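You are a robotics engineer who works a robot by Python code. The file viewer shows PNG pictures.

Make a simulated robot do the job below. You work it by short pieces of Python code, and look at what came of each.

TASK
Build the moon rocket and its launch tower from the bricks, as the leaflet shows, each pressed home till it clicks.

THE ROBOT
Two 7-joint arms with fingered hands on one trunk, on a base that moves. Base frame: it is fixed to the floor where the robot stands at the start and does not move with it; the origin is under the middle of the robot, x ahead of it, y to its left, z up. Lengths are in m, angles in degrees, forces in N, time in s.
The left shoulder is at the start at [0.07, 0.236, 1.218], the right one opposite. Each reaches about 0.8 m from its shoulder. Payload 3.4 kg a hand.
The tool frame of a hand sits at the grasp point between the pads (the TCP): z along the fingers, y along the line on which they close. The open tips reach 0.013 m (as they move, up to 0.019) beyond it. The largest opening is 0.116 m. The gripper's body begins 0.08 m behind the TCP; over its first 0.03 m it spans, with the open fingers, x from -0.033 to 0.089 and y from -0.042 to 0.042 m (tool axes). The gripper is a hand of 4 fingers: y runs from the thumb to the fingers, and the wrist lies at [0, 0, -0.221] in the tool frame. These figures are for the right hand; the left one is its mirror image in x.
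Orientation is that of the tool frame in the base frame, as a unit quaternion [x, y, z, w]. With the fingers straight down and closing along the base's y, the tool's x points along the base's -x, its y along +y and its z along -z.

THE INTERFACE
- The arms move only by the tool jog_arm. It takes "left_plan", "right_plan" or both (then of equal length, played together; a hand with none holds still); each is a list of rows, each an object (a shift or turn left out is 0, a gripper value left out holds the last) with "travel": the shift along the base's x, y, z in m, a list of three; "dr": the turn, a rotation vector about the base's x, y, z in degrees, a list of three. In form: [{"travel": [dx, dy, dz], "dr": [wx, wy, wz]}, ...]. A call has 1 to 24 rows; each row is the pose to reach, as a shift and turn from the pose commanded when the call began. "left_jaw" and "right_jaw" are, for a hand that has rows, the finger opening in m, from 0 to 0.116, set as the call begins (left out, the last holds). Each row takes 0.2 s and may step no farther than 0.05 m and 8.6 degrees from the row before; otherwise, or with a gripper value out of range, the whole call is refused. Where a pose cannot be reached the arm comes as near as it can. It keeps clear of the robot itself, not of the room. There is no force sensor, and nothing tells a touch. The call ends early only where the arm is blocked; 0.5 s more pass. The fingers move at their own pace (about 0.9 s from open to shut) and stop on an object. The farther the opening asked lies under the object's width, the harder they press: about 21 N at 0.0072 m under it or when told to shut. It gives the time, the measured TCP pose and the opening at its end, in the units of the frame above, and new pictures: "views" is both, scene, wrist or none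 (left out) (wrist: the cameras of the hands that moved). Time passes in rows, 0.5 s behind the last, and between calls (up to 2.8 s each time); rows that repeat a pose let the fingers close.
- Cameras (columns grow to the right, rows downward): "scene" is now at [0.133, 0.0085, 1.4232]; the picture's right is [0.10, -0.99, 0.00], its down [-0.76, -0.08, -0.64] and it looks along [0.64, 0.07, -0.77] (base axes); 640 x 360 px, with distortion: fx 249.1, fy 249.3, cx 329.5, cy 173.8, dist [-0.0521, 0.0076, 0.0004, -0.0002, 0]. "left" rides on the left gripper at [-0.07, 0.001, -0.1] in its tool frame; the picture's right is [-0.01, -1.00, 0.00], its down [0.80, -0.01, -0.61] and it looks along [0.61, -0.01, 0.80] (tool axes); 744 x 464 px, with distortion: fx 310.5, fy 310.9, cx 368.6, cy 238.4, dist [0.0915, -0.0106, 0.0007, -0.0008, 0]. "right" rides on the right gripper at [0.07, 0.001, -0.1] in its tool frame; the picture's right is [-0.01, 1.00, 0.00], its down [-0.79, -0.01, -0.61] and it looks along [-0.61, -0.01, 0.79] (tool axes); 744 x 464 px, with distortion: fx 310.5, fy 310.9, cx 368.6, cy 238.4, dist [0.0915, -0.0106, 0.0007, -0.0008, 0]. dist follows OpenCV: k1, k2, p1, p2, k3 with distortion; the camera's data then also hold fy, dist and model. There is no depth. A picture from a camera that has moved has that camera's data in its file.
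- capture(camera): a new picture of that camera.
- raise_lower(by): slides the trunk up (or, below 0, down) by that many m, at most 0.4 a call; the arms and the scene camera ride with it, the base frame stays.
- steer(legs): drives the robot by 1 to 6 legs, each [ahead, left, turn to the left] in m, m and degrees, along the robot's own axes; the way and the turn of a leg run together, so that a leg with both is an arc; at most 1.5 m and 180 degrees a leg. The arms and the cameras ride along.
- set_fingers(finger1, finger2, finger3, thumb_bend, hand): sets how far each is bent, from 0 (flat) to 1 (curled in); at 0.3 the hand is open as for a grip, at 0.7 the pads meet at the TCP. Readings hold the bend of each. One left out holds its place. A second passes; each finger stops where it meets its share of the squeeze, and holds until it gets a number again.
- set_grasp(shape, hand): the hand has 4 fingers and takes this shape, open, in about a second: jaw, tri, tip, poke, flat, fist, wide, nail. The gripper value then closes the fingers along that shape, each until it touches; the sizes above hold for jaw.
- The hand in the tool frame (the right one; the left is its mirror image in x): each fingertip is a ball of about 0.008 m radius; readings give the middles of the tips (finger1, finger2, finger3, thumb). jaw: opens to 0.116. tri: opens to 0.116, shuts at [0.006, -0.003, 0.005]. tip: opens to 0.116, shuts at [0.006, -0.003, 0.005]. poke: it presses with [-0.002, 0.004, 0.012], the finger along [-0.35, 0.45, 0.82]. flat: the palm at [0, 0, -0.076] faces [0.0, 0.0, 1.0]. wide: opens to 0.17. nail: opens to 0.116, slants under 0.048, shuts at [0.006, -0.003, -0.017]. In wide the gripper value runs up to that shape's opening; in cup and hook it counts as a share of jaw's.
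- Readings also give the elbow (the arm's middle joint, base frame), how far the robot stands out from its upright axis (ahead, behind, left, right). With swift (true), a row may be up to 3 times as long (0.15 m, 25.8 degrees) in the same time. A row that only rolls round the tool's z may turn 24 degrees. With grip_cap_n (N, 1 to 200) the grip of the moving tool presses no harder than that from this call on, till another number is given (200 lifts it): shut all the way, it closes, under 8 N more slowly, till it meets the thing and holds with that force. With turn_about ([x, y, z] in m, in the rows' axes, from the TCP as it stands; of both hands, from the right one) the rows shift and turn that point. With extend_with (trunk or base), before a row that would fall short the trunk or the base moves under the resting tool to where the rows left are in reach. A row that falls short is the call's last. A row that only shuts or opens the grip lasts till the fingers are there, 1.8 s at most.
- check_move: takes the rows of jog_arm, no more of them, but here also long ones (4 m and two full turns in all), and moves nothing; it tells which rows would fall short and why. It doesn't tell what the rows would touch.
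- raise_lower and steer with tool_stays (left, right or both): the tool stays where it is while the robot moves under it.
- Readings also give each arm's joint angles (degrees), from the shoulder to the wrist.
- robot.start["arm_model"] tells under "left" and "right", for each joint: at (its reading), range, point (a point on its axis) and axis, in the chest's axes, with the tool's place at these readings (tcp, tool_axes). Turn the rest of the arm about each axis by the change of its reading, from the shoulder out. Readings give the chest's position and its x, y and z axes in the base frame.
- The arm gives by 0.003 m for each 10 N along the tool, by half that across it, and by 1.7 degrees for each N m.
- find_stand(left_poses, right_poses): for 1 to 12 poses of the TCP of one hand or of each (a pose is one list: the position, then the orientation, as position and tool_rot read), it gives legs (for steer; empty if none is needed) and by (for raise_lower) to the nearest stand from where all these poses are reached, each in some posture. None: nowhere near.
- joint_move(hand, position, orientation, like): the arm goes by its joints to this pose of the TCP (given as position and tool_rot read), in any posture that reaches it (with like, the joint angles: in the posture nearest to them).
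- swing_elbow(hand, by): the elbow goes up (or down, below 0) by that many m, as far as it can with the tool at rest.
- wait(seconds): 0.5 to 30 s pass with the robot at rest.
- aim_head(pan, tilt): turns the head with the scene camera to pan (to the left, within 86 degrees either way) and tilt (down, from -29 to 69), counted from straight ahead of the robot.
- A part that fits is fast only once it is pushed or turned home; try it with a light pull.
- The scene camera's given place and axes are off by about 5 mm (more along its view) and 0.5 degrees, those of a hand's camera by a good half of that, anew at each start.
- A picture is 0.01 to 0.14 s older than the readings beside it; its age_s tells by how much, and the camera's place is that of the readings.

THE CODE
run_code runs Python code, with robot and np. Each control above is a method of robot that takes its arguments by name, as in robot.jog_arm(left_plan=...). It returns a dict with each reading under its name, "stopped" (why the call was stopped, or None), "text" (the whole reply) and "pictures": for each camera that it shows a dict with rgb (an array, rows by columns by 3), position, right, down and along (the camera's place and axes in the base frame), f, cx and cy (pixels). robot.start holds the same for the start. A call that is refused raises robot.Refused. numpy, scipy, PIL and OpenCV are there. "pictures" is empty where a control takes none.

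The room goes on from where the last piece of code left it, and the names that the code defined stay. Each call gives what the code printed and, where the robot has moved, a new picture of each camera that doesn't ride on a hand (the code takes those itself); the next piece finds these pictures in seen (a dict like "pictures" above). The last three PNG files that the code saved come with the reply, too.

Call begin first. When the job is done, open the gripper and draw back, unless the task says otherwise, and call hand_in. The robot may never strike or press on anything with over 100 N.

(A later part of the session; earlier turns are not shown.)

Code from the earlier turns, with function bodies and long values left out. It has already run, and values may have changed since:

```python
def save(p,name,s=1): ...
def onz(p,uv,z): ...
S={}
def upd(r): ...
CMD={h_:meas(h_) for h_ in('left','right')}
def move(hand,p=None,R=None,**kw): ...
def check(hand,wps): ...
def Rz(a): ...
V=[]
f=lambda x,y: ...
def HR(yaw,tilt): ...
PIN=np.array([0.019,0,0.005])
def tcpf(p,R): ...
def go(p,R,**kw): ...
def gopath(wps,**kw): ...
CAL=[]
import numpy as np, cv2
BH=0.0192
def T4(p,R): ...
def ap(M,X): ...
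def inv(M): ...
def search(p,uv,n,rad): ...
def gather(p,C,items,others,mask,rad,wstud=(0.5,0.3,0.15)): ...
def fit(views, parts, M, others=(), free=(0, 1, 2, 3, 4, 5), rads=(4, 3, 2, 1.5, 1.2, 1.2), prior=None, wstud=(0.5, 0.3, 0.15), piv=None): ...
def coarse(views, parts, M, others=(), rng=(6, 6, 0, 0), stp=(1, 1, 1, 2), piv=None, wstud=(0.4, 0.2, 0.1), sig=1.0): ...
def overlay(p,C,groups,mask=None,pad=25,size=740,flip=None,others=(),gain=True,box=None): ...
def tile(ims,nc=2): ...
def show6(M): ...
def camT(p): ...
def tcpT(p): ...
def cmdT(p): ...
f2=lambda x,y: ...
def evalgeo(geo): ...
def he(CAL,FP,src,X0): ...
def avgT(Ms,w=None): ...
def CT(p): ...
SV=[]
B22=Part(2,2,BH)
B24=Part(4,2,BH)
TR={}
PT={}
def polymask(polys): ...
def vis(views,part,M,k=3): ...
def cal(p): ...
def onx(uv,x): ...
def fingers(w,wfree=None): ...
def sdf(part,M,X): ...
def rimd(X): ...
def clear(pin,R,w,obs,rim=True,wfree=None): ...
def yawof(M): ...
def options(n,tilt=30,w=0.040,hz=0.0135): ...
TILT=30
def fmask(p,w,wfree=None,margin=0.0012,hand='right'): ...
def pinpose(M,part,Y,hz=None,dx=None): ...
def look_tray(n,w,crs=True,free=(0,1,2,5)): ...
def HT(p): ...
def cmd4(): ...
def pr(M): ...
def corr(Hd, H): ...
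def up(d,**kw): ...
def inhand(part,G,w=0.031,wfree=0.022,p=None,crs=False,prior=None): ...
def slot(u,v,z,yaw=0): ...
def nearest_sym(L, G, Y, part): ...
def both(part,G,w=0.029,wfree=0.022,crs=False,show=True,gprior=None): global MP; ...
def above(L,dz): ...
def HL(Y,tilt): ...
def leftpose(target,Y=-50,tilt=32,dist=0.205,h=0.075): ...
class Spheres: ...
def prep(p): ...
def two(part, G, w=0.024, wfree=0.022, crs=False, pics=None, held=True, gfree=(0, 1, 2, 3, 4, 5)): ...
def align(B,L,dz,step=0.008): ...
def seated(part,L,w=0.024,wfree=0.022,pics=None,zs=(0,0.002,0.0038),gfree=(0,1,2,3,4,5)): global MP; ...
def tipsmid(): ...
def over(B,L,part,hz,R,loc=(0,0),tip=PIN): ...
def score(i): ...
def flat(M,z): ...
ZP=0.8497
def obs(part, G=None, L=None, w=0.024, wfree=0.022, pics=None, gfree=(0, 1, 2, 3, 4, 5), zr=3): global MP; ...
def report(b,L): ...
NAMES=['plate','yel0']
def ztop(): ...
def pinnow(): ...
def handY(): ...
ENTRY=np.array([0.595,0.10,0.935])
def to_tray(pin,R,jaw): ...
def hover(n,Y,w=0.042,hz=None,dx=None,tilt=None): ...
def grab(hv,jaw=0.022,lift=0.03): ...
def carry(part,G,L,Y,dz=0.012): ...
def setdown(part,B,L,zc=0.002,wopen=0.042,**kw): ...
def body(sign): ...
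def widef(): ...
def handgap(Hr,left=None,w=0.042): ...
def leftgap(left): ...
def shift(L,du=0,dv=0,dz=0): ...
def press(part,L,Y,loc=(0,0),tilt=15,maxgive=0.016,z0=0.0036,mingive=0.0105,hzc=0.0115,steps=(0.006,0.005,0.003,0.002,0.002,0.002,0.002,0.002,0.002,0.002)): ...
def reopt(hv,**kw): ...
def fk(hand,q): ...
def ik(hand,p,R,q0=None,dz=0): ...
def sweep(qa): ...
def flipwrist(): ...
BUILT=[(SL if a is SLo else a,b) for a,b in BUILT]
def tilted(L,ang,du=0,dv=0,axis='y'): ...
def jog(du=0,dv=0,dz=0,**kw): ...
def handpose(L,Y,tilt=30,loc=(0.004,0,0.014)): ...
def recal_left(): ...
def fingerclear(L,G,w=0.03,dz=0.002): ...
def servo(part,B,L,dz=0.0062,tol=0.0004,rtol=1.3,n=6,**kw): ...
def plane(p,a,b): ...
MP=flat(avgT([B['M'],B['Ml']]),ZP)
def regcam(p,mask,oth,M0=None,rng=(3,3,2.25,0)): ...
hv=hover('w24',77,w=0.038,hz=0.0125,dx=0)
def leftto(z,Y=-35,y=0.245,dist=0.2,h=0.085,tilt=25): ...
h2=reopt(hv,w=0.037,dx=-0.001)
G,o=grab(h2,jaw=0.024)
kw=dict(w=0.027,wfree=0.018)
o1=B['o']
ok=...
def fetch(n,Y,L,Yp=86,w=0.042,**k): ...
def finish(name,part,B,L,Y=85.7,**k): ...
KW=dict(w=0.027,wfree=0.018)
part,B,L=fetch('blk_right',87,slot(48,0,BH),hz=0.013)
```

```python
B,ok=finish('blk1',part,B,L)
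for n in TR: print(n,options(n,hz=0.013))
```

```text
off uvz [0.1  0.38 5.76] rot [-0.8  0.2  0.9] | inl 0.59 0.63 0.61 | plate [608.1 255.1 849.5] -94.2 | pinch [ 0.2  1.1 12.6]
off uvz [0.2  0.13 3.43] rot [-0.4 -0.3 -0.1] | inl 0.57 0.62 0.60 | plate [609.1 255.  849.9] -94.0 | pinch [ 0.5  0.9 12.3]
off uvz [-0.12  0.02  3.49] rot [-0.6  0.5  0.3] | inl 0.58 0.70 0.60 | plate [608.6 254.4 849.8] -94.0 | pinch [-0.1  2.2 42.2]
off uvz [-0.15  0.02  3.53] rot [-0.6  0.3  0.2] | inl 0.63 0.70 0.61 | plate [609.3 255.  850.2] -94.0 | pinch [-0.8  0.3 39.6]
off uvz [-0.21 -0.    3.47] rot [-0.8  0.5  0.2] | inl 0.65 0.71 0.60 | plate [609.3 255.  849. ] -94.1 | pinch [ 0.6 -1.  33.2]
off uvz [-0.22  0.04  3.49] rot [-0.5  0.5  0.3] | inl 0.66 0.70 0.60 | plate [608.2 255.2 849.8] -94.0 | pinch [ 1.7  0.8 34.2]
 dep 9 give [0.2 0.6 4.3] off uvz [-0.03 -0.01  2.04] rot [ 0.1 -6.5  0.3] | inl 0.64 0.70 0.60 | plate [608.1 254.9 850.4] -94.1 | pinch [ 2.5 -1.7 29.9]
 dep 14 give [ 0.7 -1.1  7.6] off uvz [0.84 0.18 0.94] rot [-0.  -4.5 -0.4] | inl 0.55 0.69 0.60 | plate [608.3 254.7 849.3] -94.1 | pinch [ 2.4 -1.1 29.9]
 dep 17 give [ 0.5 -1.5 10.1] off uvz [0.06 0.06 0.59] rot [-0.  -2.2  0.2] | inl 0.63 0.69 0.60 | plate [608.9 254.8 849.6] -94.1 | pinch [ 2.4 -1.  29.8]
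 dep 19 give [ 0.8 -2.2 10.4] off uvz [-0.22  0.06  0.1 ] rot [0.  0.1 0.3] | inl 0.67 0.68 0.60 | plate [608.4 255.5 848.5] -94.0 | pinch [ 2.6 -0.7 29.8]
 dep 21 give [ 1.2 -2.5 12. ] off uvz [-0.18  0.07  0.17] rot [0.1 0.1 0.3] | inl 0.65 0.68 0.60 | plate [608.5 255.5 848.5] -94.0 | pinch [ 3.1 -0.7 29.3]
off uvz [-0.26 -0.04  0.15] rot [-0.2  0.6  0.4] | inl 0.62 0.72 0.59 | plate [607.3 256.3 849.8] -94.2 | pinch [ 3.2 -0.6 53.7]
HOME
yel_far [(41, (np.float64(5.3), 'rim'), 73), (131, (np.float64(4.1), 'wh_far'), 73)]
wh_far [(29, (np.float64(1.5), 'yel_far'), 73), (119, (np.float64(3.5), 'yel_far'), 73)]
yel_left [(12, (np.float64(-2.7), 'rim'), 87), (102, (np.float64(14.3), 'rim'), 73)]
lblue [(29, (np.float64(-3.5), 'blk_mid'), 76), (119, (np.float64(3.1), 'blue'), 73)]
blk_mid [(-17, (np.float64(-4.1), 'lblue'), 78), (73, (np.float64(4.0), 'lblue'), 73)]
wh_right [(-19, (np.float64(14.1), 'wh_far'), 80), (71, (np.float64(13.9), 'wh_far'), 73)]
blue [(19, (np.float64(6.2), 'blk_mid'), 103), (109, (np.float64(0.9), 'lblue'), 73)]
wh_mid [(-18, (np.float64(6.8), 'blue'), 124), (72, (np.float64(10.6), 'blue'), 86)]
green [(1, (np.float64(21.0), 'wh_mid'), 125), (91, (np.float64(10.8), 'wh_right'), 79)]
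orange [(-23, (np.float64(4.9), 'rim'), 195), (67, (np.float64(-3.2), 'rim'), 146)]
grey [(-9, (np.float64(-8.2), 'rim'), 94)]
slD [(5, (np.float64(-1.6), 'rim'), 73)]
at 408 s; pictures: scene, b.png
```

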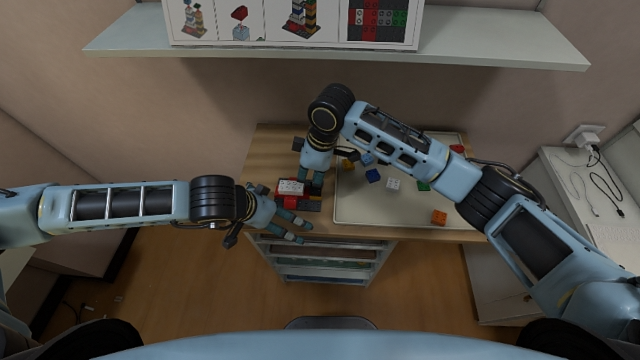

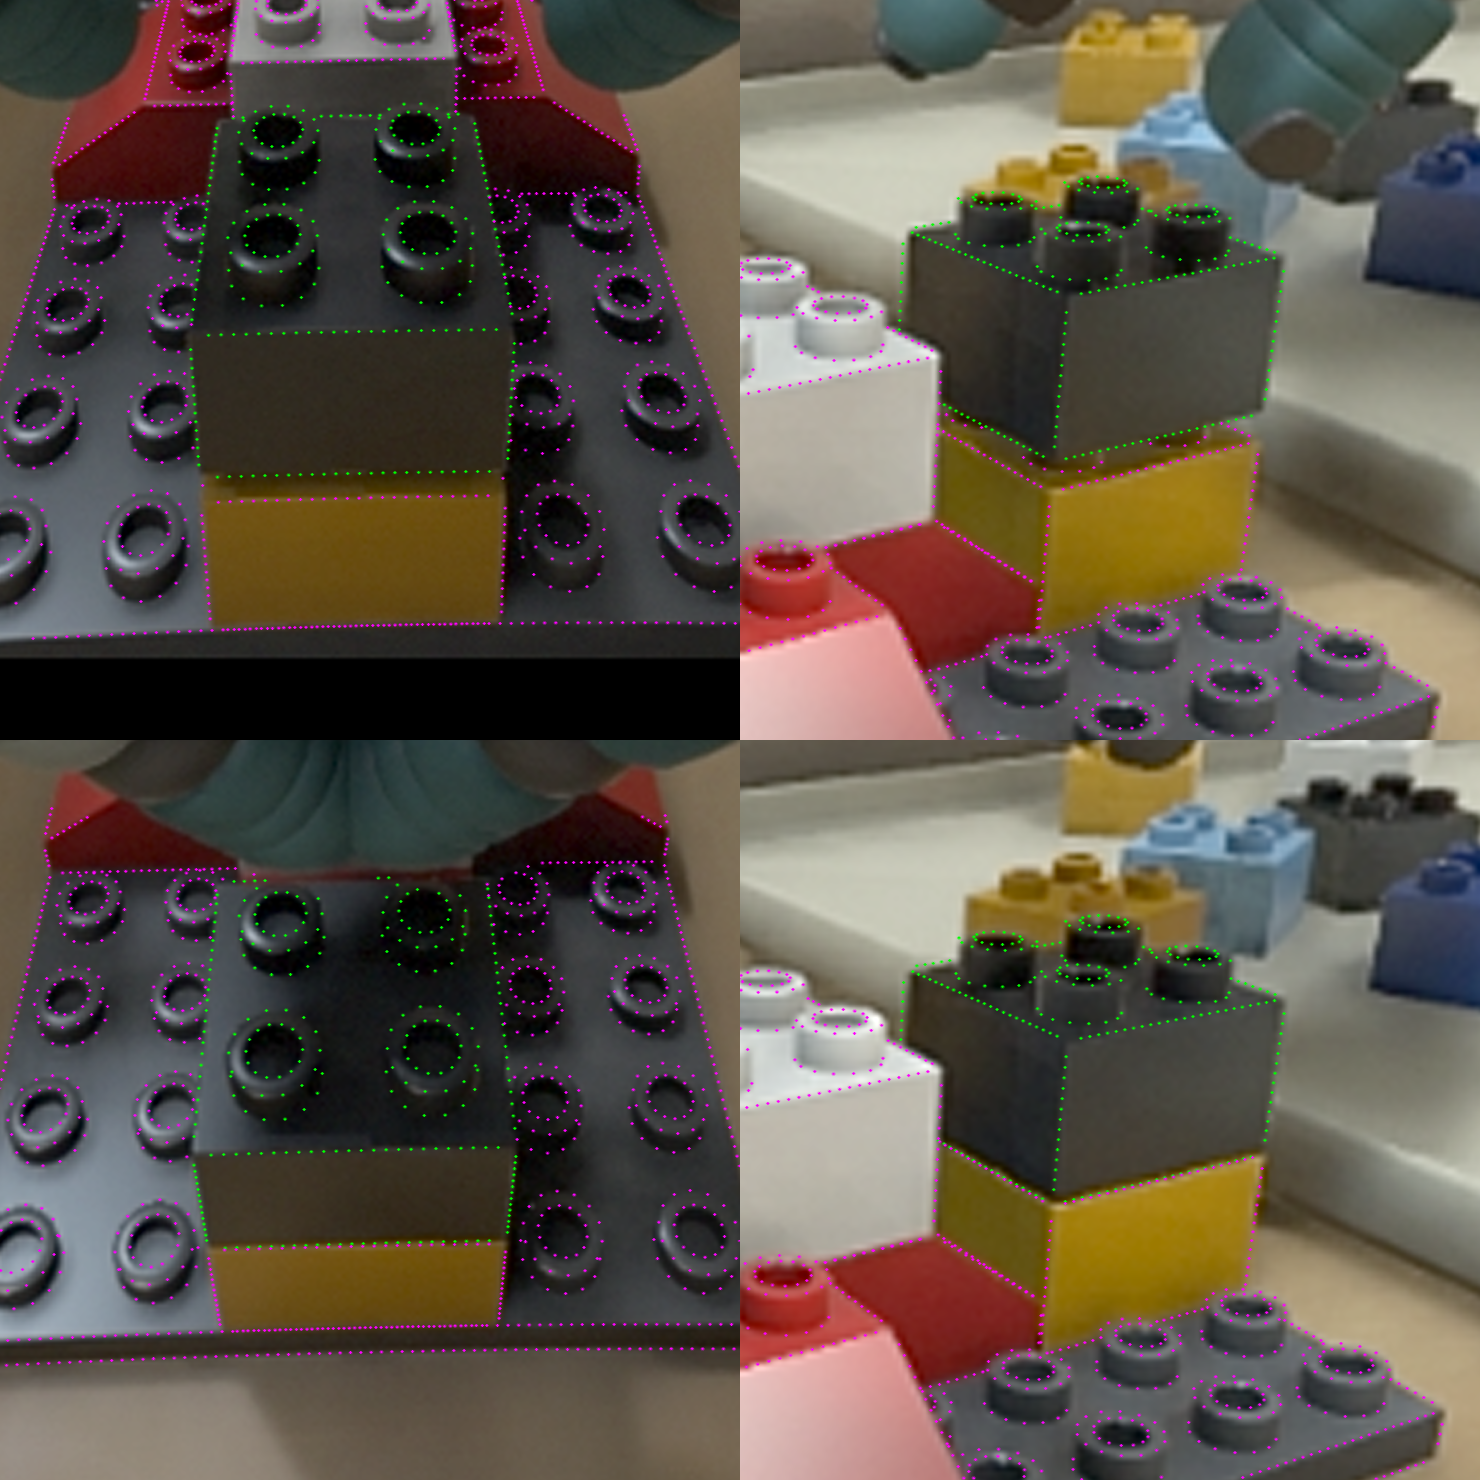

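```python
def press(part,L,Y,loc=(0,0),tilt=15,maxgive=0.016,z0=0.0036,mingive=0.0105,hzc=0.011,steps=(0.006,0.005,0.003,0.002,0.002,0.002,0.002,0.002,0.002,0.002),zok=0.0007,rok=1.6):
    R=HR(Y,tilt); cl=dict(w=-0.005,wfree=-0.005)
    pt=ap(MP@L,np.array([[loc[0],loc[1],part.h+z0+hzc+0.007]]))[0]
    pz=max(pinnow()[2],pt[2])
    hg=handgap(T4(tcpf(pt,R),R),w=0); assert hg>0.008,hg
    gopath([((pt[0],pt[1],pz),R)],jaw=0.0,hold=2,quiet=True); upd(robot.wait(seconds=0.8))
    go(pt,R,quiet=True,hold=1)
    for k in range(6):
        B=obs(part,L=L,**cl); d,rv=report(B,L)
        a,b=over(B,L,part,part.h+z0+hzc+0.003,R,loc,PIN*[1,0,1]+[0,0.0005,0]); e=a-CMD['right'][0]
        if k>0 and (np.linalg.norm(e[:2])<0.0009 or k==5): break
        if k==0: move('right',a,b,quiet=True,hold=1)
        else: move('right',CMD['right'][0]+0.7*e,quiet=True,hold=1)
    g0=np.array(S['right_position'])-CMD['right'][0]; a0=a.copy(); a0[:2]=CMD['right'][0][:2]
    fw=R.apply([0,0,1]); comp=np.array([fw[0],fw[1],0])*0.15*abs(fw[2])/(0.3*fw[2]**2+0.15*(1-fw[2]**2))*0.4
    dep=0.003; done=False
    for stp in steps:
        dep+=stp; give_est=max(0,dep-0.003-z0/2)
        move('right',a0+[0,0,-dep]+comp*give_est,quiet=True,step=0.003,hold=1)
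        give=(np.array(S['right_position'])-CMD['right'][0]-g0)
        B=obs(part,L=L,**cl); print(' dep %.0f give'%(dep*1e3),np.round(give*1e3,1),end=' '); d,rv=report(B,L)
        if d[2]<zok and np.abs(rv[:2]).max()<rok and give[2]>mingive: done=True; break
        if give[2]>maxgive or np.abs(d[:2]).max()>0.003: break
    move('right',a0+[0,0,0.002],quiet=True,step=0.006); up(0.010,quiet=True)
    B=obs(part,L=L,**cl); d,rv=report(B,L)
    return B,bool(done and d[2]<zok)
print('table far edge',onz(cal(V[0]),f(1020,229),ZP),onz(cal(SV[0]),f2(245,152),ZP),onz(cal(CAL[0]),f2(245,193),ZP),onz(cal(CAL[0]),f2(440,197),ZP))
pin,Y=pinpose(TR['yel_left'],B22,102); print(ik('right',tcpf(pin,HR(Y,30)),HR(Y,30)),ik('right',tcpf(pin,HR(Y,20)),HR(Y,20)))
check('right',[(tcpf((0.6,0.1,0.935),HR(86,30)),HR(86,30)),(tcpf(pin+[0,0,0.05],HR(Y,30)),HR(Y,30)),(tcpf(pin,HR(Y,30)),HR(Y,30))])
```

```text
table far edge [ 0.8414 -0.2829  0.8497] [0.8751 0.2468 0.8497] [0.8833 0.415  0.8497] [0.868  0.1693 0.8497]
(array([  62,   18,  -70,   55,   91,  -73, -163]), 0.0, array([ 0.46, -0.12,  1.12])) (array([  69,   16,  -82,   57,   90,  -71, -155]), 0.0, array([ 0.47, -0.11,  1.14]))
every row is in reach
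right fingertips at the last pose, as now bent (base frame): [[0.694, 0.121, 0.868], [0.691, 0.154, 0.886], [0.699, 0.156, 0.887], [0.704, 0.122, 0.869]]
at 408 s; pictures: scene
```

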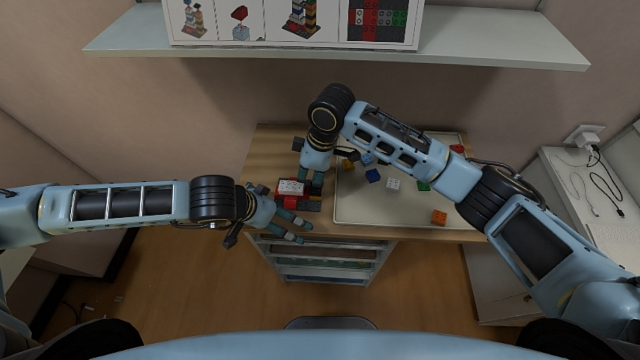

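```python
def to_tray(pin,R,jaw):
    p=pinnow(); R0=CMD['right'][1]; zs=max(0.935,ztop()+0.03); w=[]
    x=R.apply([0,1,0]); Y=np.degrees(np.arctan2(x[1],x[0]))-90; Rv=R if Y<86 else HR(86,TILT)
    if p[1]>0.15:
        R1=HR(handY(),TILT)
        w+=[((p[0],p[1],max(zs,p[2])),R0),((ENTRY[0],ENTRY[1],zs),R1)]
        w+=[((min(pin[0],0.62),min(pin[1],0.07),ENTRY[2]),Rv)]
    else: w+=[((p[0],p[1],ENTRY[2]-0.01),R0)]
    w+=[((pin[0],pin[1],ENTRY[2]-0.01),R),(pin,R)]
    gopath(w,jaw=jaw,quiet=True)
def carry(part,G,L,Y,dz=0.012):
    L=nearest_sym(L,G,Y,part); Hd=MP@above(L,dz)@inv(G); a,b=pr(Hd); pinT=a+b.apply(PIN)
    p=pinnow(); R0=CMD['right'][1]; zs=max(0.93,ztop()+0.028,pinT[2]+0.01); w=[]
    R1=R0 if handY()<86 else Rz(86-handY())*R0
    w+=[((p[0],p[1],ENTRY[2]-0.005),R1),((min(p[0],0.62),min(p[1],0.07),ENTRY[2]),R1)]
    w+=[((ENTRY[0],ENTRY[1],zs),b),((pinT[0],pinT[1],zs),b),(pinT,b,0.015)]
    gopath(w,quiet=True,hold=1)
    return L
leftto_=leftto(0.885); move('left',*leftto_,step=0.03)
part,B,L=fetch('yel_left',102,slot(48,0,2*BH),hz=0.013)
```

```text
left gap [0.065 0.055] (array([  46,   61,  -75,  135, -137,   68,  130]), 0.0)
left at [0.5333 0.2987 0.9065] err mm [ 1.7 -0.4 -2.5] deg [ 0.06 -0.09  0.19] w 0.1693 t 409.8
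yel_left p(mm) [700.28 119.5  852.82] rpy [ 0.    0.   11.51] moved [-2.3 -3.2 -0.1] rms 0.19 inl 0.78
clear (np.float64(14.7), 'rim')
yel_left p(mm) [699.83 118.8  853.66] rpy [ 0.    0.   11.55] moved [-0.5 -0.7  0.8] rms 0.23 inl 0.72
yel_left p(mm) [699.65 119.45 852.74] rpy [ 0.   0.  11.7] moved [-0.2  0.6 -0.9] rms 0.26 inl 0.65
[[0.019, 0.0223, 0.0045], [-0.0192, 0.0154, 0.0026], [-0.0189, -0.0162, 0.0023], [0.019, -0.0219, 0.0054]] 0.0253
in hand: pinch in brick [ 0.28 -0.74 13.27] world p(mm) [699.88 119.4  884.68] rpy [ 0.08 -0.03 11.45] rms 0.25 inl 0.68 sd [0.07 0.25 0.19 0.3  0.44 0.41]
finger room (np.float64(7.8), 'blk1') (np.float64(11.8), 'blk1') hands 0.045
off uvz [ 2.15 -0.16 14.17] rot [ 0.3  0.1 -0.3] | inl 0.66 0.60 0.60 | plate [608.4 255.7 849.4] -94.2 | pinch [ 0.   0.2 12.7]
off uvz [ 0.27 -0.25  6.36] rot [ 0.2 -0.5 -0.2] | inl 0.68 0.61 0.60 | plate [608.5 255.3 849.4] -94.2 | pinch [ 0.2  0.2 12.7]
at 422 s; pictures: scene, a.png, b.png
```

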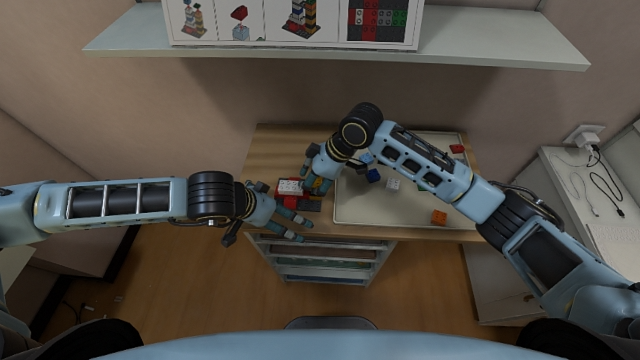

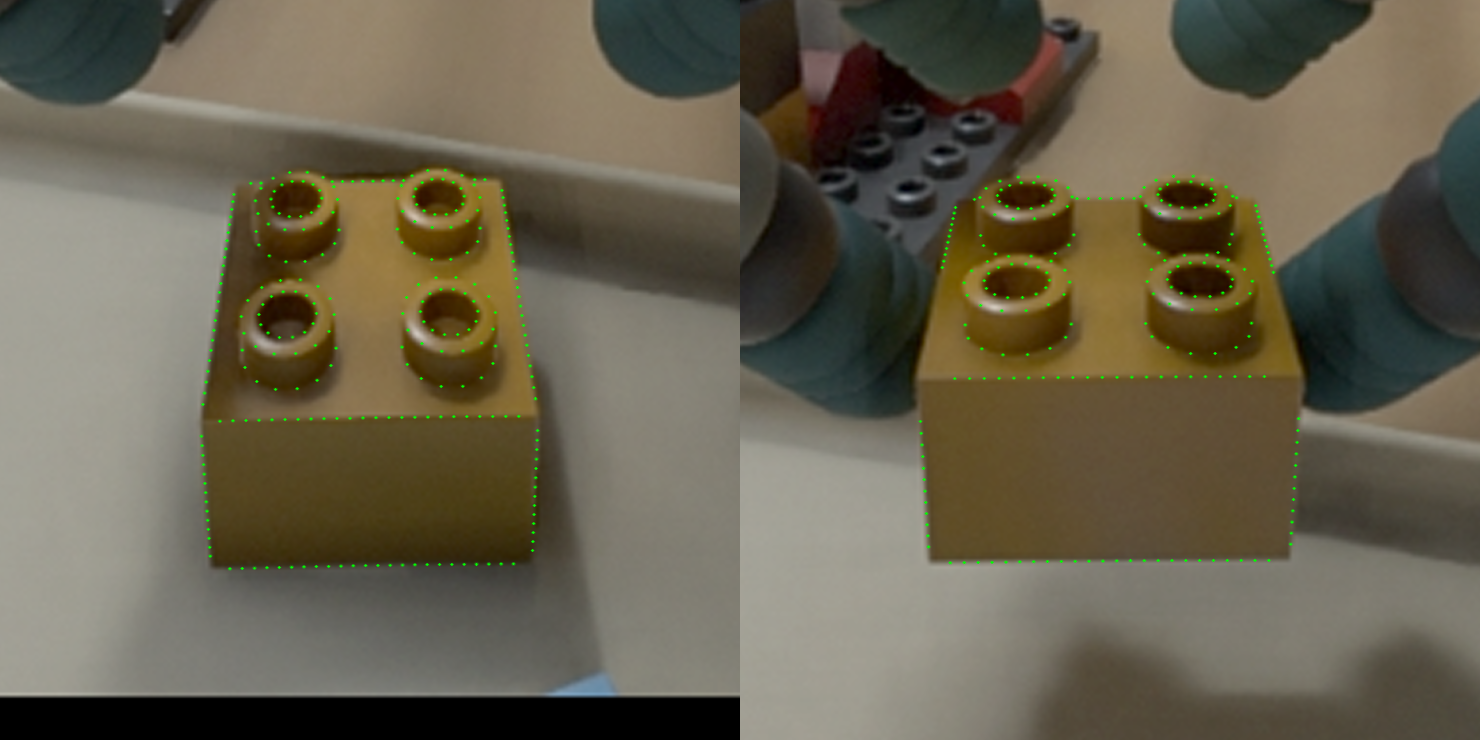

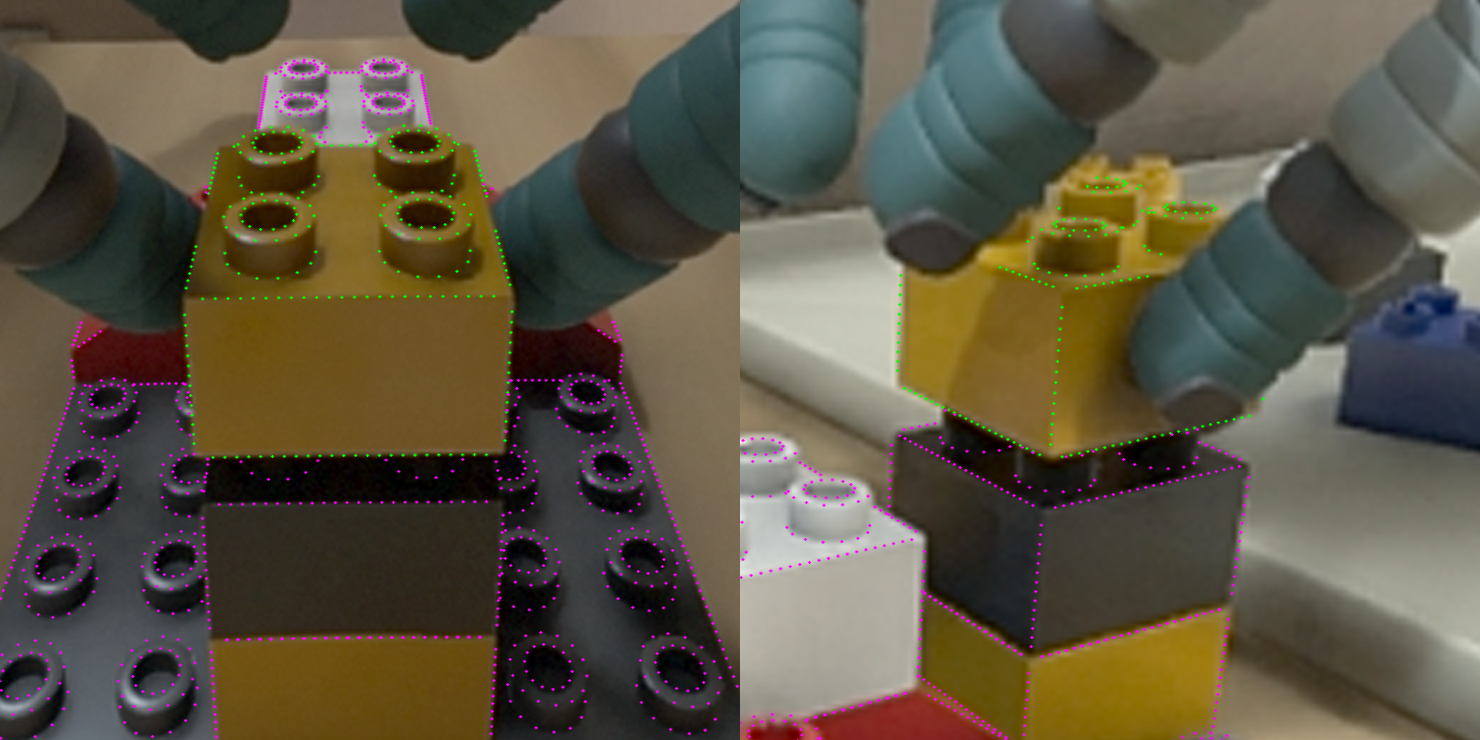

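```python
B,ok=finish('yel2',part,B,L)
```

```text
off uvz [ 0.27 -0.25  6.36] rot [ 0.2 -0.5 -0.2] | inl 0.68 0.61 0.60 | plate [608.5 255.3 849.4] -94.2 | pinch [ 0.2  0.2 12.7]
off uvz [ 0.14 -0.    3.68] rot [ 0.3 -1.1 -0.3] | inl 0.66 0.61 0.60 | plate [608.2 255.8 849.8] -94.3 | pinch [ 0.2  0.4 12.3]
off uvz [ 0.13 -0.15  3.41] rot [-0.1 -1.1 -0. ] | inl 0.63 0.70 0.59 | plate [609.  256.2 849.7] -94.3 | pinch [-0.4  1.1 40.9]
off uvz [ 0.06 -0.1   3.5 ] rot [ 0.1 -0.9 -0.2] | inl 0.65 0.72 0.60 | plate [608.3 256.3 849.4] -94.2 | pinch [-0.6  0.7 39.2]
off uvz [ 0.05 -0.07  3.51] rot [ 0.1 -1.  -0.3] | inl 0.66 0.72 0.60 | plate [608.  256.2 849.1] -94.3 | pinch [ 1.3 -1.2 32.7]
off uvz [ 0.04 -0.12  3.53] rot [ 0.1 -0.9 -0. ] | inl 0.68 0.69 0.60 | plate [608.3 256.4 849.4] -94.2 | pinch [ 0.6 -0.5 32.5]
 dep 9 give [-0.6 -0.2  5.8] off uvz [ 0.18 -0.03  2.65] rot [ 2.2 -4.3 -0.1] | inl 0.67 0.72 0.60 | plate [607.  256.2 850. ] -94.3 | pinch [ 1.7 -1.4 30. ]
 dep 14 give [0.7 0.1 7.5] off uvz [ 0.16 -0.02  0.95] rot [ 0.3 -3.2 -0.2] | inl 0.68 0.72 0.59 | plate [607.5 256.7 849.6] -94.3 | pinch [ 1.4 -1.2 29.9]
 dep 17 give [ 0.9 -2.4 11. ] off uvz [ 0.03 -0.07  0.1 ] rot [ 0.1 -0.2 -0.2] | inl 0.70 0.71 0.60 | plate [608.5 255.5 849.9] -94.3 | pinch [ 1.3 -0.8 29.8]
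off uvz [ 0.09 -0.04  0.09] rot [ 0.3 -0.1 -0.2] | inl 0.64 0.72 0.61 | plate [608.  256.6 850.2] -94.4 | pinch [ 1.1 -0.7 48.8]
HOME
at 435 s; pictures: scene, b.png
```

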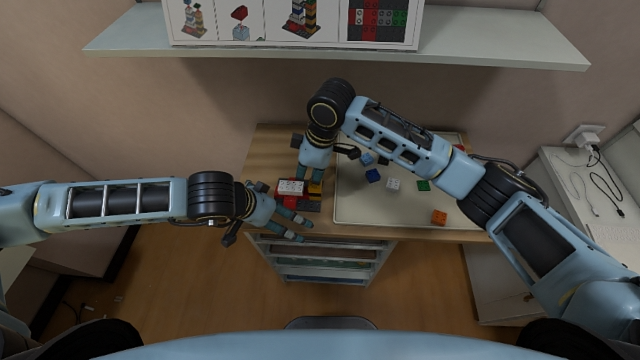

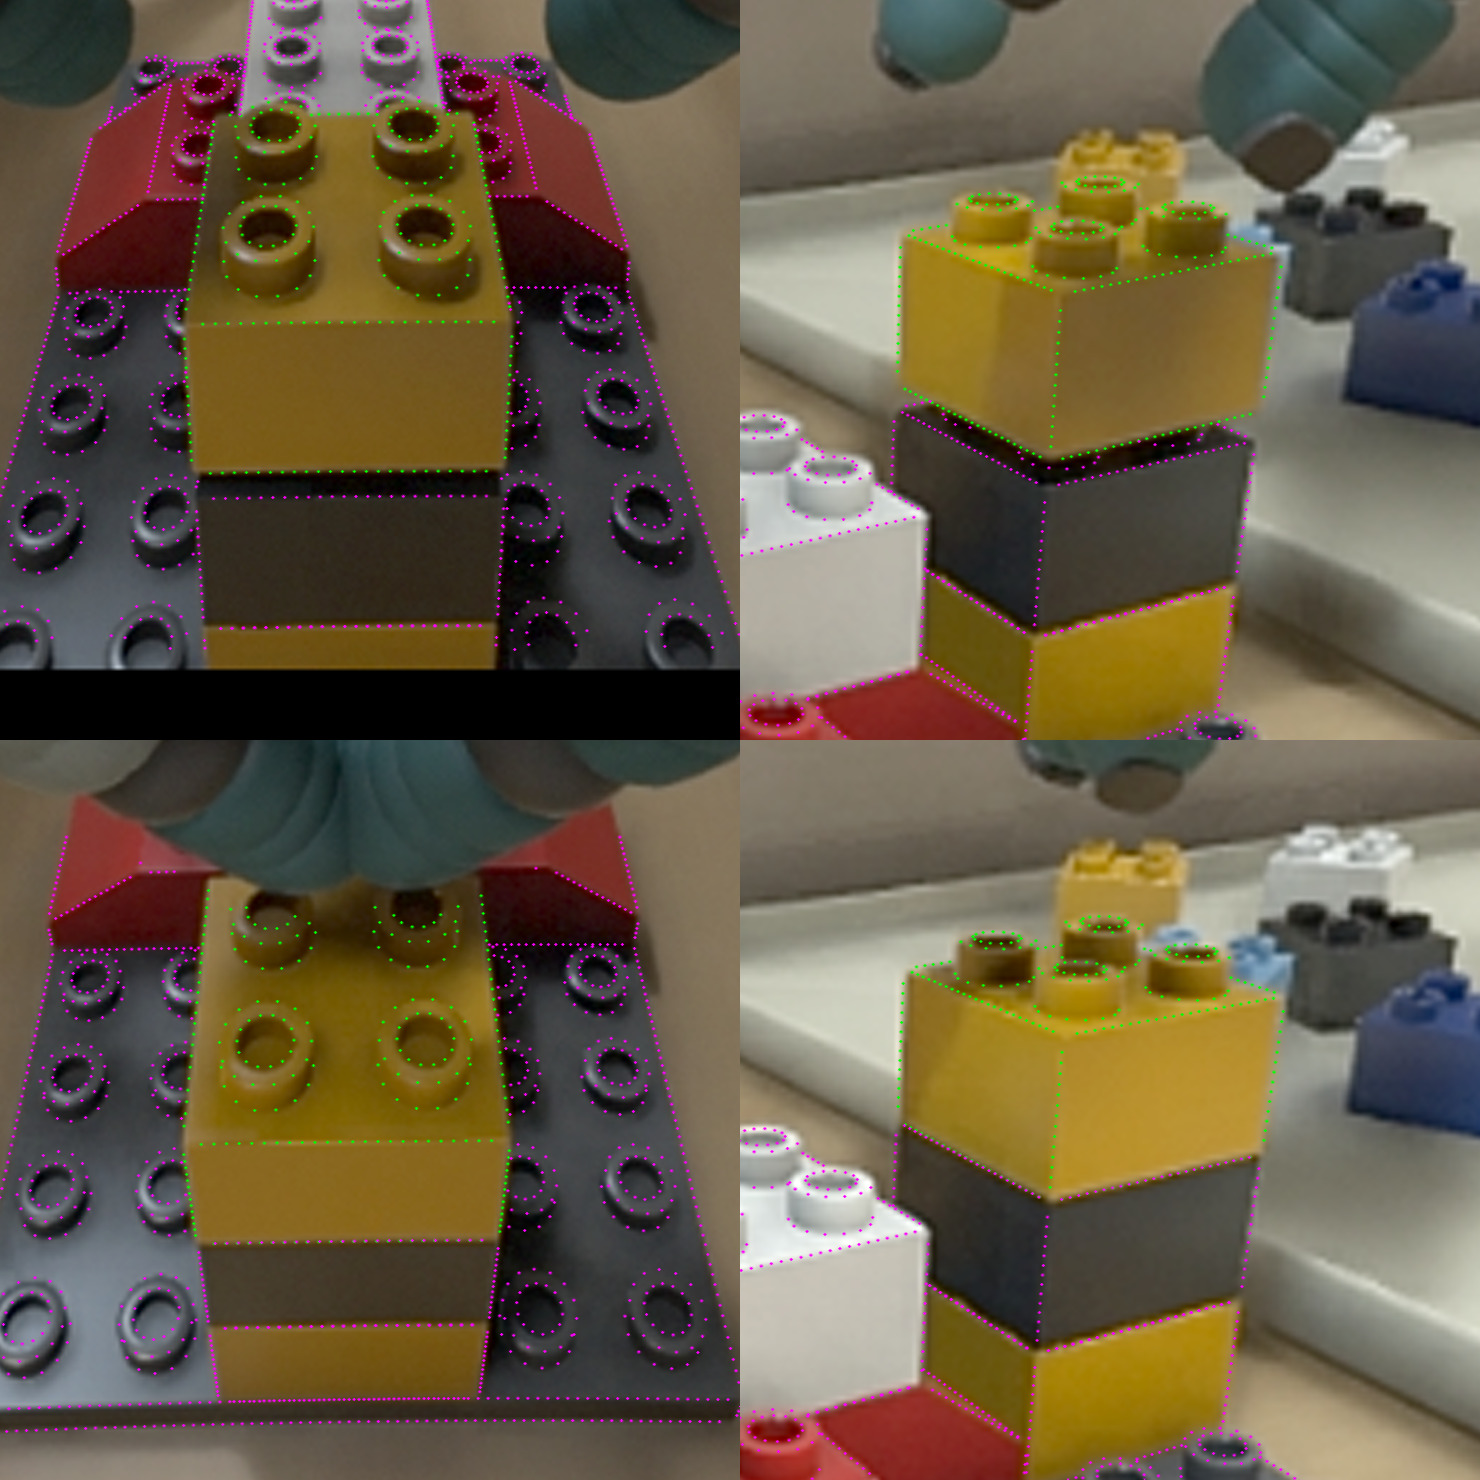

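```python
for n in TR: TR[n][:2,3]+=[-0.0008,-0.0015]
move('left',*leftto(0.89,y=0.255),step=0.03)
part,B,L=fetch('wh_mid',72,slot(-16,0,2*BH),hz=0.013)
```

```text
left gap [0.076 0.06 ] (array([  46,   63,  -73,  136, -135,   67,  128]), 0.0)
left at [0.5318 0.309  0.9131] err mm [ 0.6 -0.1 -0.9] deg [-0.11 -0.04 -0.07] w 0.1693 t 435.6
wh_mid p(mm) [630.03   1.32 854.14] rpy [  0.     0.   -18.63] moved [ 0.5 -0.2  0.1] rms 0.23 inl 0.71
clear (np.float64(11.6), 'blue')
wh_mid p(mm) [629.77   1.   853.25] rpy [  0.     0.   -18.81] moved [-0.3 -0.3 -0.9] rms 0.25 inl 0.68
wh_mid p(mm) [629.7    0.92 853.17] rpy [  0.     0.   -18.56] moved [-0.1 -0.1 -0.1] rms 0.26 inl 0.67
wh_mid p(mm) [630.71   1.18 853.7 ] rpy [  0.    0.  -18.5] moved [1.  0.3 0.5] rms 0.22 inl 0.72
[[0.0184, 0.0212, 0.004], [-0.0195, 0.0107, 0.0009], [-0.0188, -0.0096, 0.0013], [0.0188, -0.0223, 0.0044]] 0.0254
in hand: pinch in brick [ 0.2  -0.2  12.29] world p(mm) [630.91   0.03 885.63] rpy [  0.37   0.1  -18.67] rms 0.21 inl 0.74 sd [0.06 0.25 0.18 0.28 0.44 0.38]
finger room (np.float64(7.3), 'w24') (np.float64(11.0), 'w24') hands 0.039
off uvz [ 1.45 -0.71 13.98] rot [ 0.2 -0.5  0.2] | inl 0.58 0.68 0.61 | plate [607.1 257.1 849.9] -94.5 | pinch [ 0.4  0.2 12.5]
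off uvz [-1.11  1.22  6.02] rot [ 0.1 -0.1  0.2] | inl 0.57 0.66 0.62 | plate [608.  256.6 850.5] -94.5 | pinch [ 0.4  0.3 12.5]
off uvz [ 0.11 -0.26  5.34] rot [-0.1 -0.1  0.3] | inl 0.56 0.66 0.62 | plate [607.7 256.6 850.5] -94.4 | pinch [ 0.5  0.2 12.6]
at 449 s; pictures: scene, a.png, b.png
```

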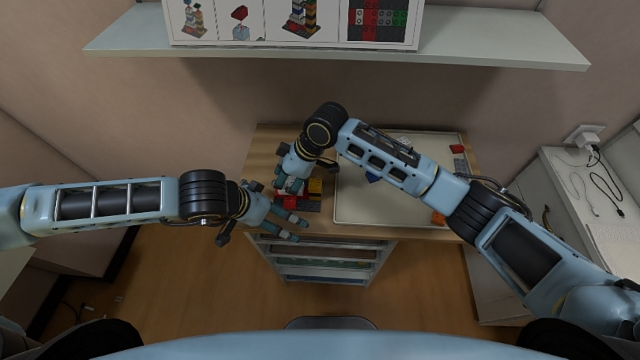

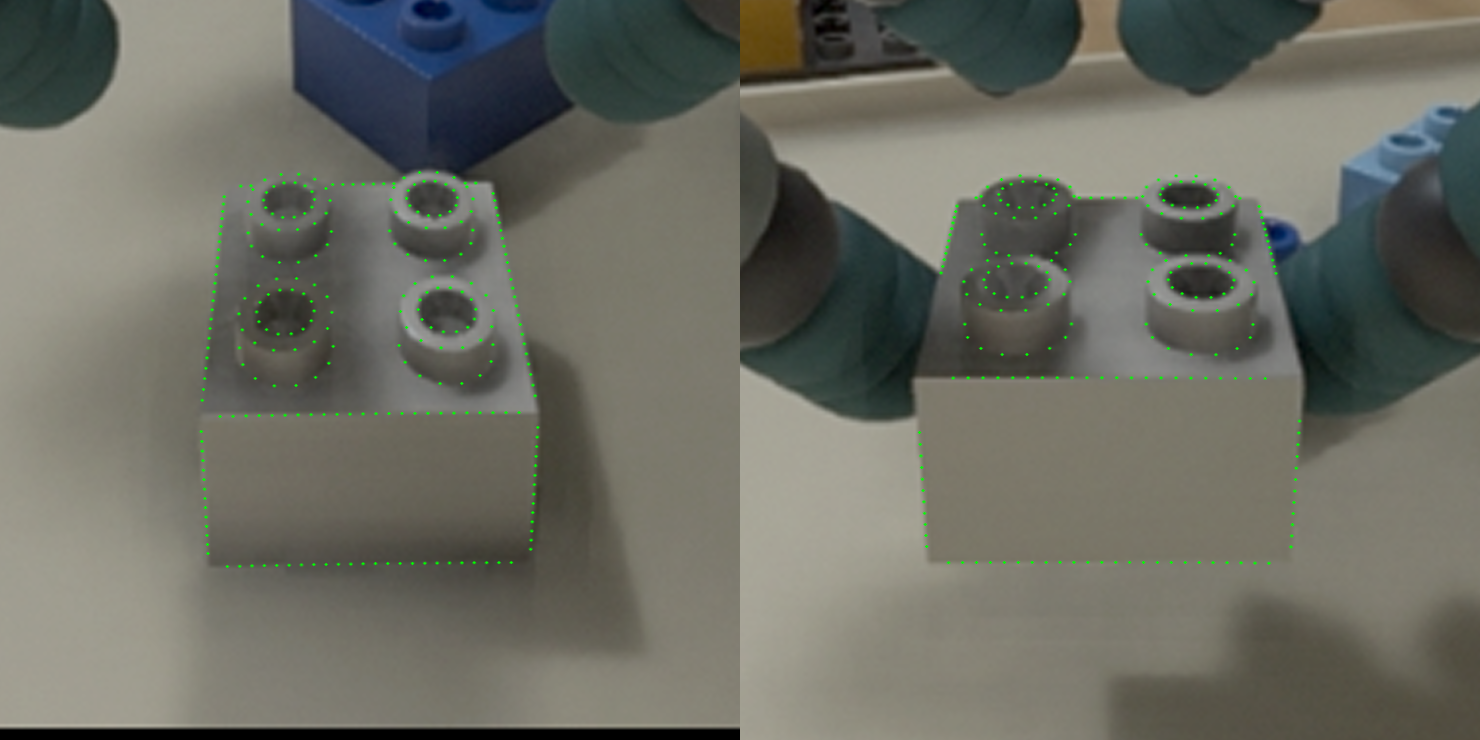

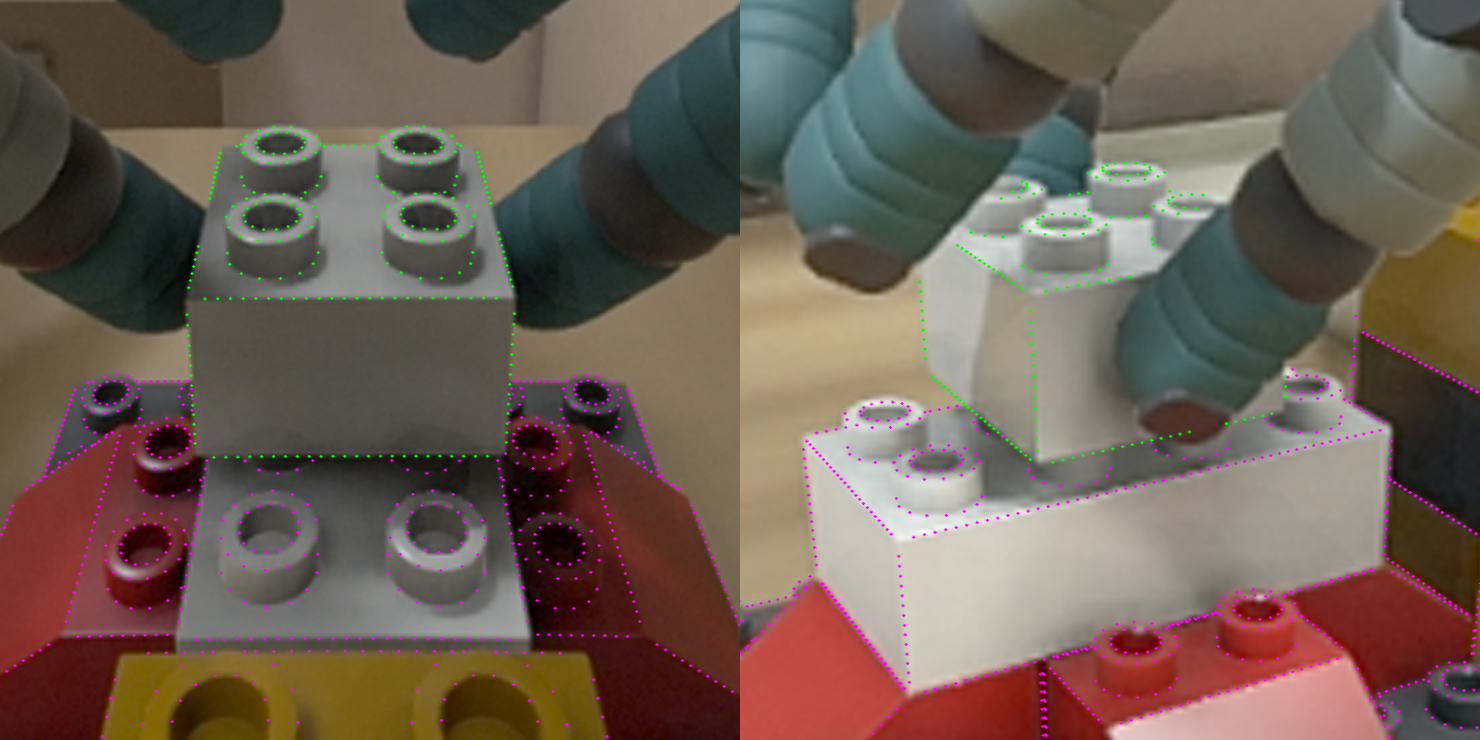

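```python
B,ok=finish('wh2',part,B,L)
for n in TR: print(n,options(n,hz=0.013))
```

```text
off uvz [ 0.11 -0.26  5.34] rot [-0.1 -0.1  0.3] | inl 0.56 0.66 0.62 | plate [607.7 256.6 850.5] -94.4 | pinch [ 0.5  0.2 12.6]
off uvz [0.04 0.12 3.51] rot [ 0.3 -0.8 -0. ] | inl 0.55 0.64 0.62 | plate [608.5 256.4 850.5] -94.3 | pinch [ 0.4  0.5 12.1]
off uvz [-0.17 -0.07  3.53] rot [-0.3 -0.4  0.1] | inl 0.56 0.75 0.61 | plate [607.5 256.5 850. ] -94.3 | pinch [ 0.5  0.1 42.2]
off uvz [-0.05  0.06  3.41] rot [-0.2 -0.  -0.5] | inl 0.62 0.69 0.61 | plate [607.3 256.2 850.2] -94.3 | pinch [-0.3  0.8 38.6]
off uvz [0.06 0.1  3.45] rot [-0.2 -0.2 -0.6] | inl 0.63 0.70 0.61 | plate [607.6 255.9 850.5] -94.3 | pinch [-0.2 -0.1 33.8]
 dep 9 give [-0.6  0.6  4.4] off uvz [-0.    0.24  1.86] rot [ 3.7 -2.7 -0.6] | inl 0.61 0.68 0.62 | plate [607.2 256.  850.1] -94.2 | pinch [ 1.  -1.2 31. ]
 dep 14 give [-2.2 -0.1  7.1] off uvz [-0.3   0.01  0.05] rot [-0.2  0.7 -0.1] | inl 0.63 0.66 0.62 | plate [606.8 256.7 849.9] -94.2 | pinch [-0.8 -0.5 30.9]
 dep 17 give [-2.7 -0.1  9.7] off uvz [-0.27  0.01  0.04] rot [-0.3  0.6 -0.2] | inl 0.64 0.68 0.61 | plate [606.8 256.7 849.9] -94.3 | pinch [-1.3 -0.5 30.5]
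 dep 19 give [-1.7 -0.2 11.3] off uvz [-0.35 -0.03  0.09] rot [-0.2  0.6  0.1] | inl 0.65 0.68 0.62 | plate [606.8 256.3 849.6] -94.2 | pinch [-1.6 -0.5 30.3]
off uvz [-0.2   0.08  0.03] rot [ 0.1  0.7 -0.2] | inl 0.65 0.72 0.62 | plate [608.  257.1 849.5] -94.3 | pinch [ 0.4 -0.  49. ]
HOME
yel_far [(41, (np.float64(5.9), 'rim'), 73), (131, (np.float64(4.1), 'wh_far'), 73)]
wh_far [(29, (np.float64(1.5), 'yel_far'), 73), (119, (np.float64(3.5), 'yel_far'), 73)]
lblue [(29, (np.float64(-3.5), 'blk_mid'), 76), (119, (np.float64(3.1), 'blue'), 73)]
blk_mid [(-17, (np.float64(-4.1), 'lblue'), 78), (73, (np.float64(4.0), 'lblue'), 73)]
wh_right [(-19, (np.float64(14.1), 'wh_far'), 80), (71, (np.float64(13.9), 'wh_far'), 73)]
blue [(19, (np.float64(6.2), 'blk_mid'), 103), (109, (np.float64(0.9), 'lblue'), 73)]
green [(1, (np.float64(24.6), 'wh_right'), 125), (91, (np.float64(10.8), 'wh_right'), 79)]
orange [(-23, (np.float64(4.3), 'rim'), 195), (67, (np.float64(-2.9), 'rim'), 147)]
grey [(-9, (np.float64(-7.1), 'rim'), 95)]
slD [(5, (np.float64(-0.6), 'rim'), 73)]
at 462 s; pictures: scene, b.png
```

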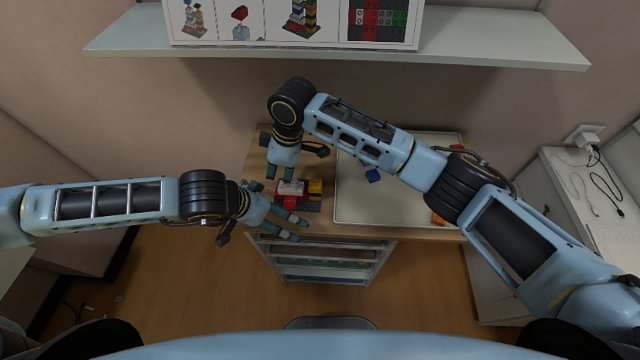

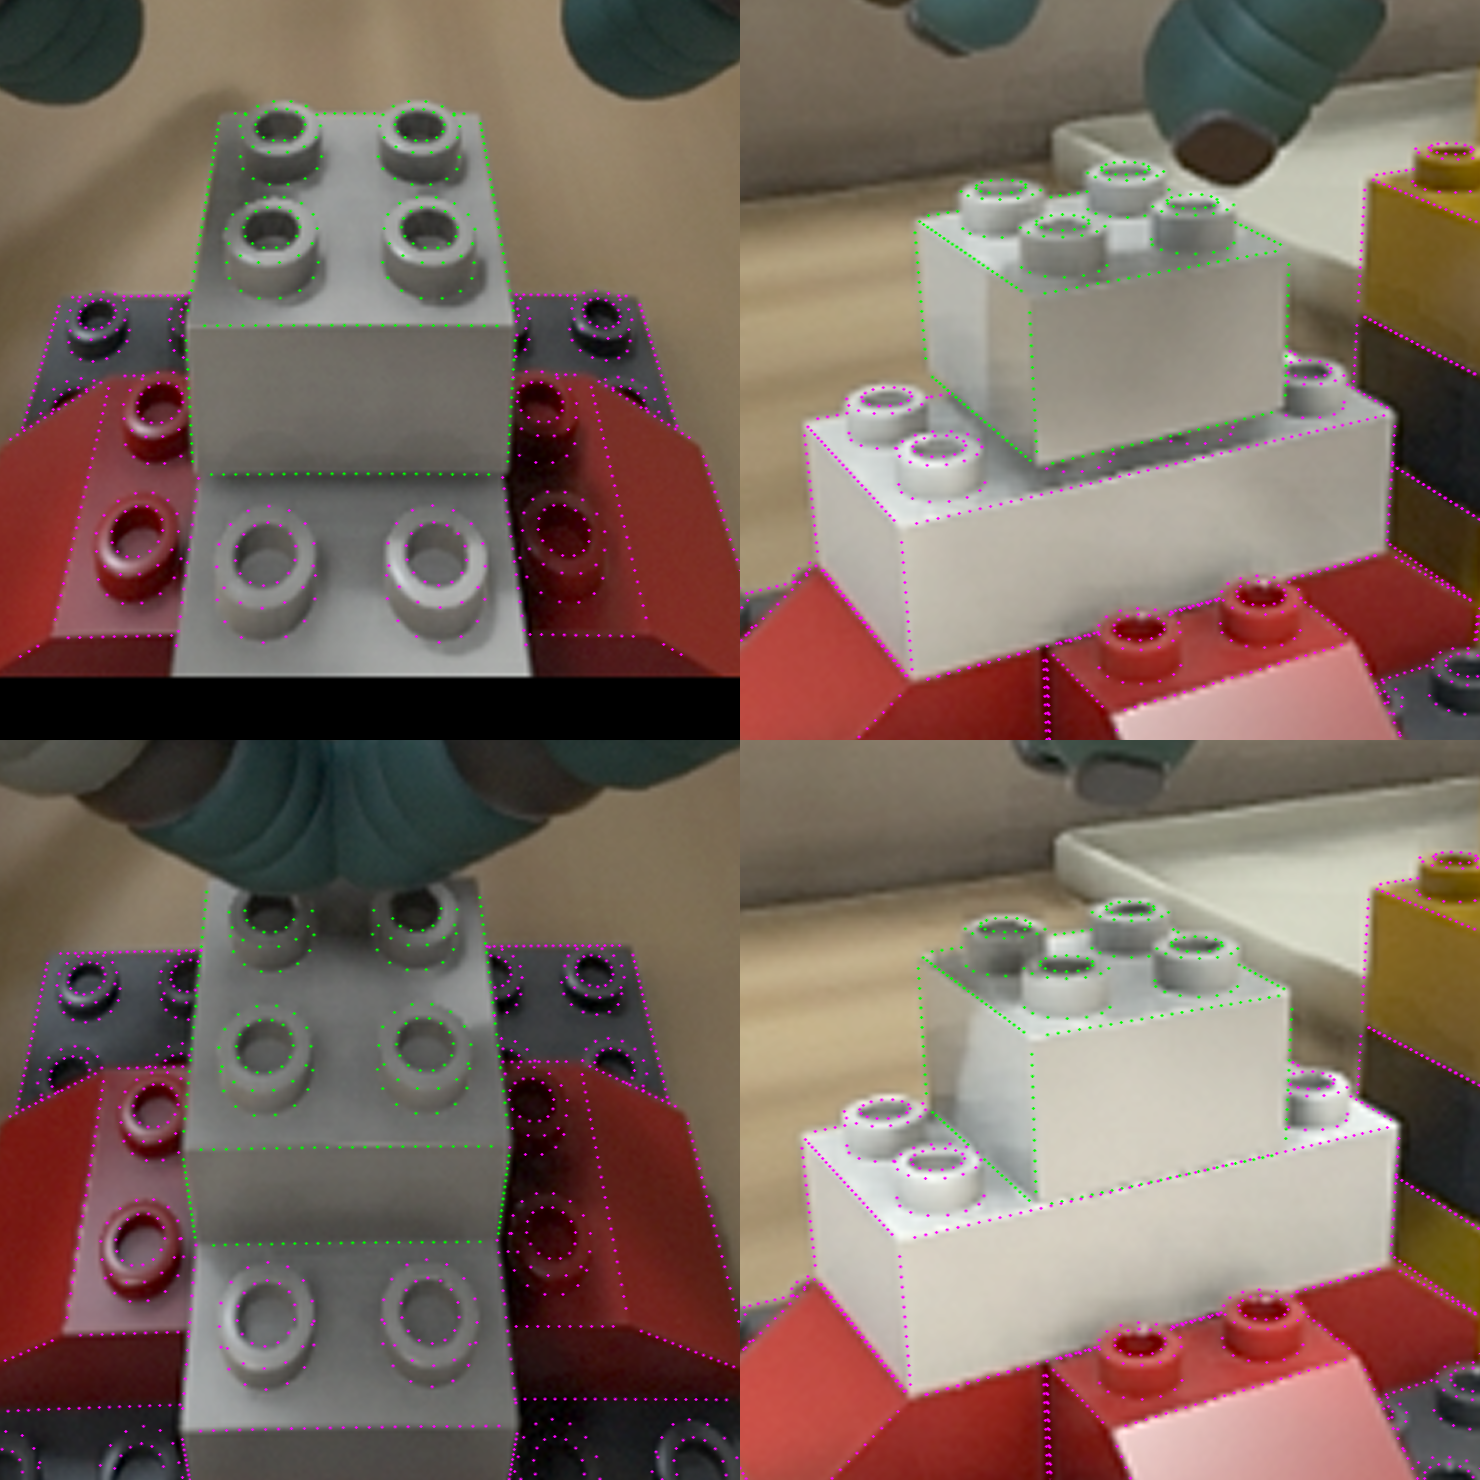

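```python
move('left',*leftto(0.905,y=0.245),step=0.03)
part,B,L=fetch('blk_mid',73,slot(48,0,3*BH),hz=0.0135,w=0.041)
```

```text
left gap [0.075 0.075] (array([  49,   61,  -73,  137, -133,   71,  130]), 0.0)
left at [0.5316 0.3009 0.9285] err mm [ 1.   1.8 -0.5] deg [ 0.08 -0.1   0.09] w 0.1693 t 462.5
blk_mid p(mm) [721.19  13.22 853.18] rpy [  0.     0.   -17.08] moved [ 0.2 -1.2 -2. ] rms 0.2 inl 0.76
clear (np.float64(4.4), 'lblue')
blk_mid p(mm) [721.39  13.4  853.16] rpy [  0.     0.   -17.07] moved [ 0.2  0.2 -0. ] rms 0.21 inl 0.75
blk_mid p(mm) [721.72  12.83 852.65] rpy [  0.     0.   -17.04] moved [ 0.3 -0.6 -0.5] rms 0.22 inl 0.73
blk_mid p(mm) [721.99  14.34 853.33] rpy [  0.     0.   -16.98] moved [0.3 1.5 0.7] rms 0.24 inl 0.7
[[0.0194, 0.0224, 0.0049], [-0.0195, 0.0148, 0.0036], [-0.0193, -0.0156, 0.0027], [0.018, -0.0212, 0.0045]] 0.0244
in hand: pinch in brick [ 0.88 -0.37 13.78] world p(mm) [721.36  13.9  882.56] rpy [ -0.04   0.26 -16.86] rms 0.18 inl 0.79 sd [0.06 0.23 0.18 0.28 0.45 0.36]
finger room (np.float64(7.9), 'yel2') (np.float64(11.7), 'yel2') hands 0.045
off uvz [ 1.81 -0.8  13.85] rot [ 0.9 -0.6 -0.6] | inl 0.59 0.67 0.63 | plate [606.9 256.2 849.9] -94.4 | pinch [ 1.1  0.8 12.8]
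off uvz [-1.01 -0.15  5.3 ] rot [-0.3  0.1  0.3] | inl 0.62 0.67 0.64 | plate [607.6 256.3 849.8] -94.3 | pinch [ 0.9  0.5 13.4]
off uvz [ 0.42 -0.22  6.87] rot [-0.8  0.4  0.6] | inl 0.62 0.66 0.64 | plate [607.3 255.9 849.9] -94.3 | pinch [ 1.   0.6 13.3]
off uvz [-0.34  0.12  6.33] rot [0.2 0.6 0.4] | inl 0.60 0.71 0.64 | plate [607.8 256.7 849.8] -94.4 | pinch [ 1.1  0.6 13.3]
at 479 s; pictures: scene, a.png, b.png
```

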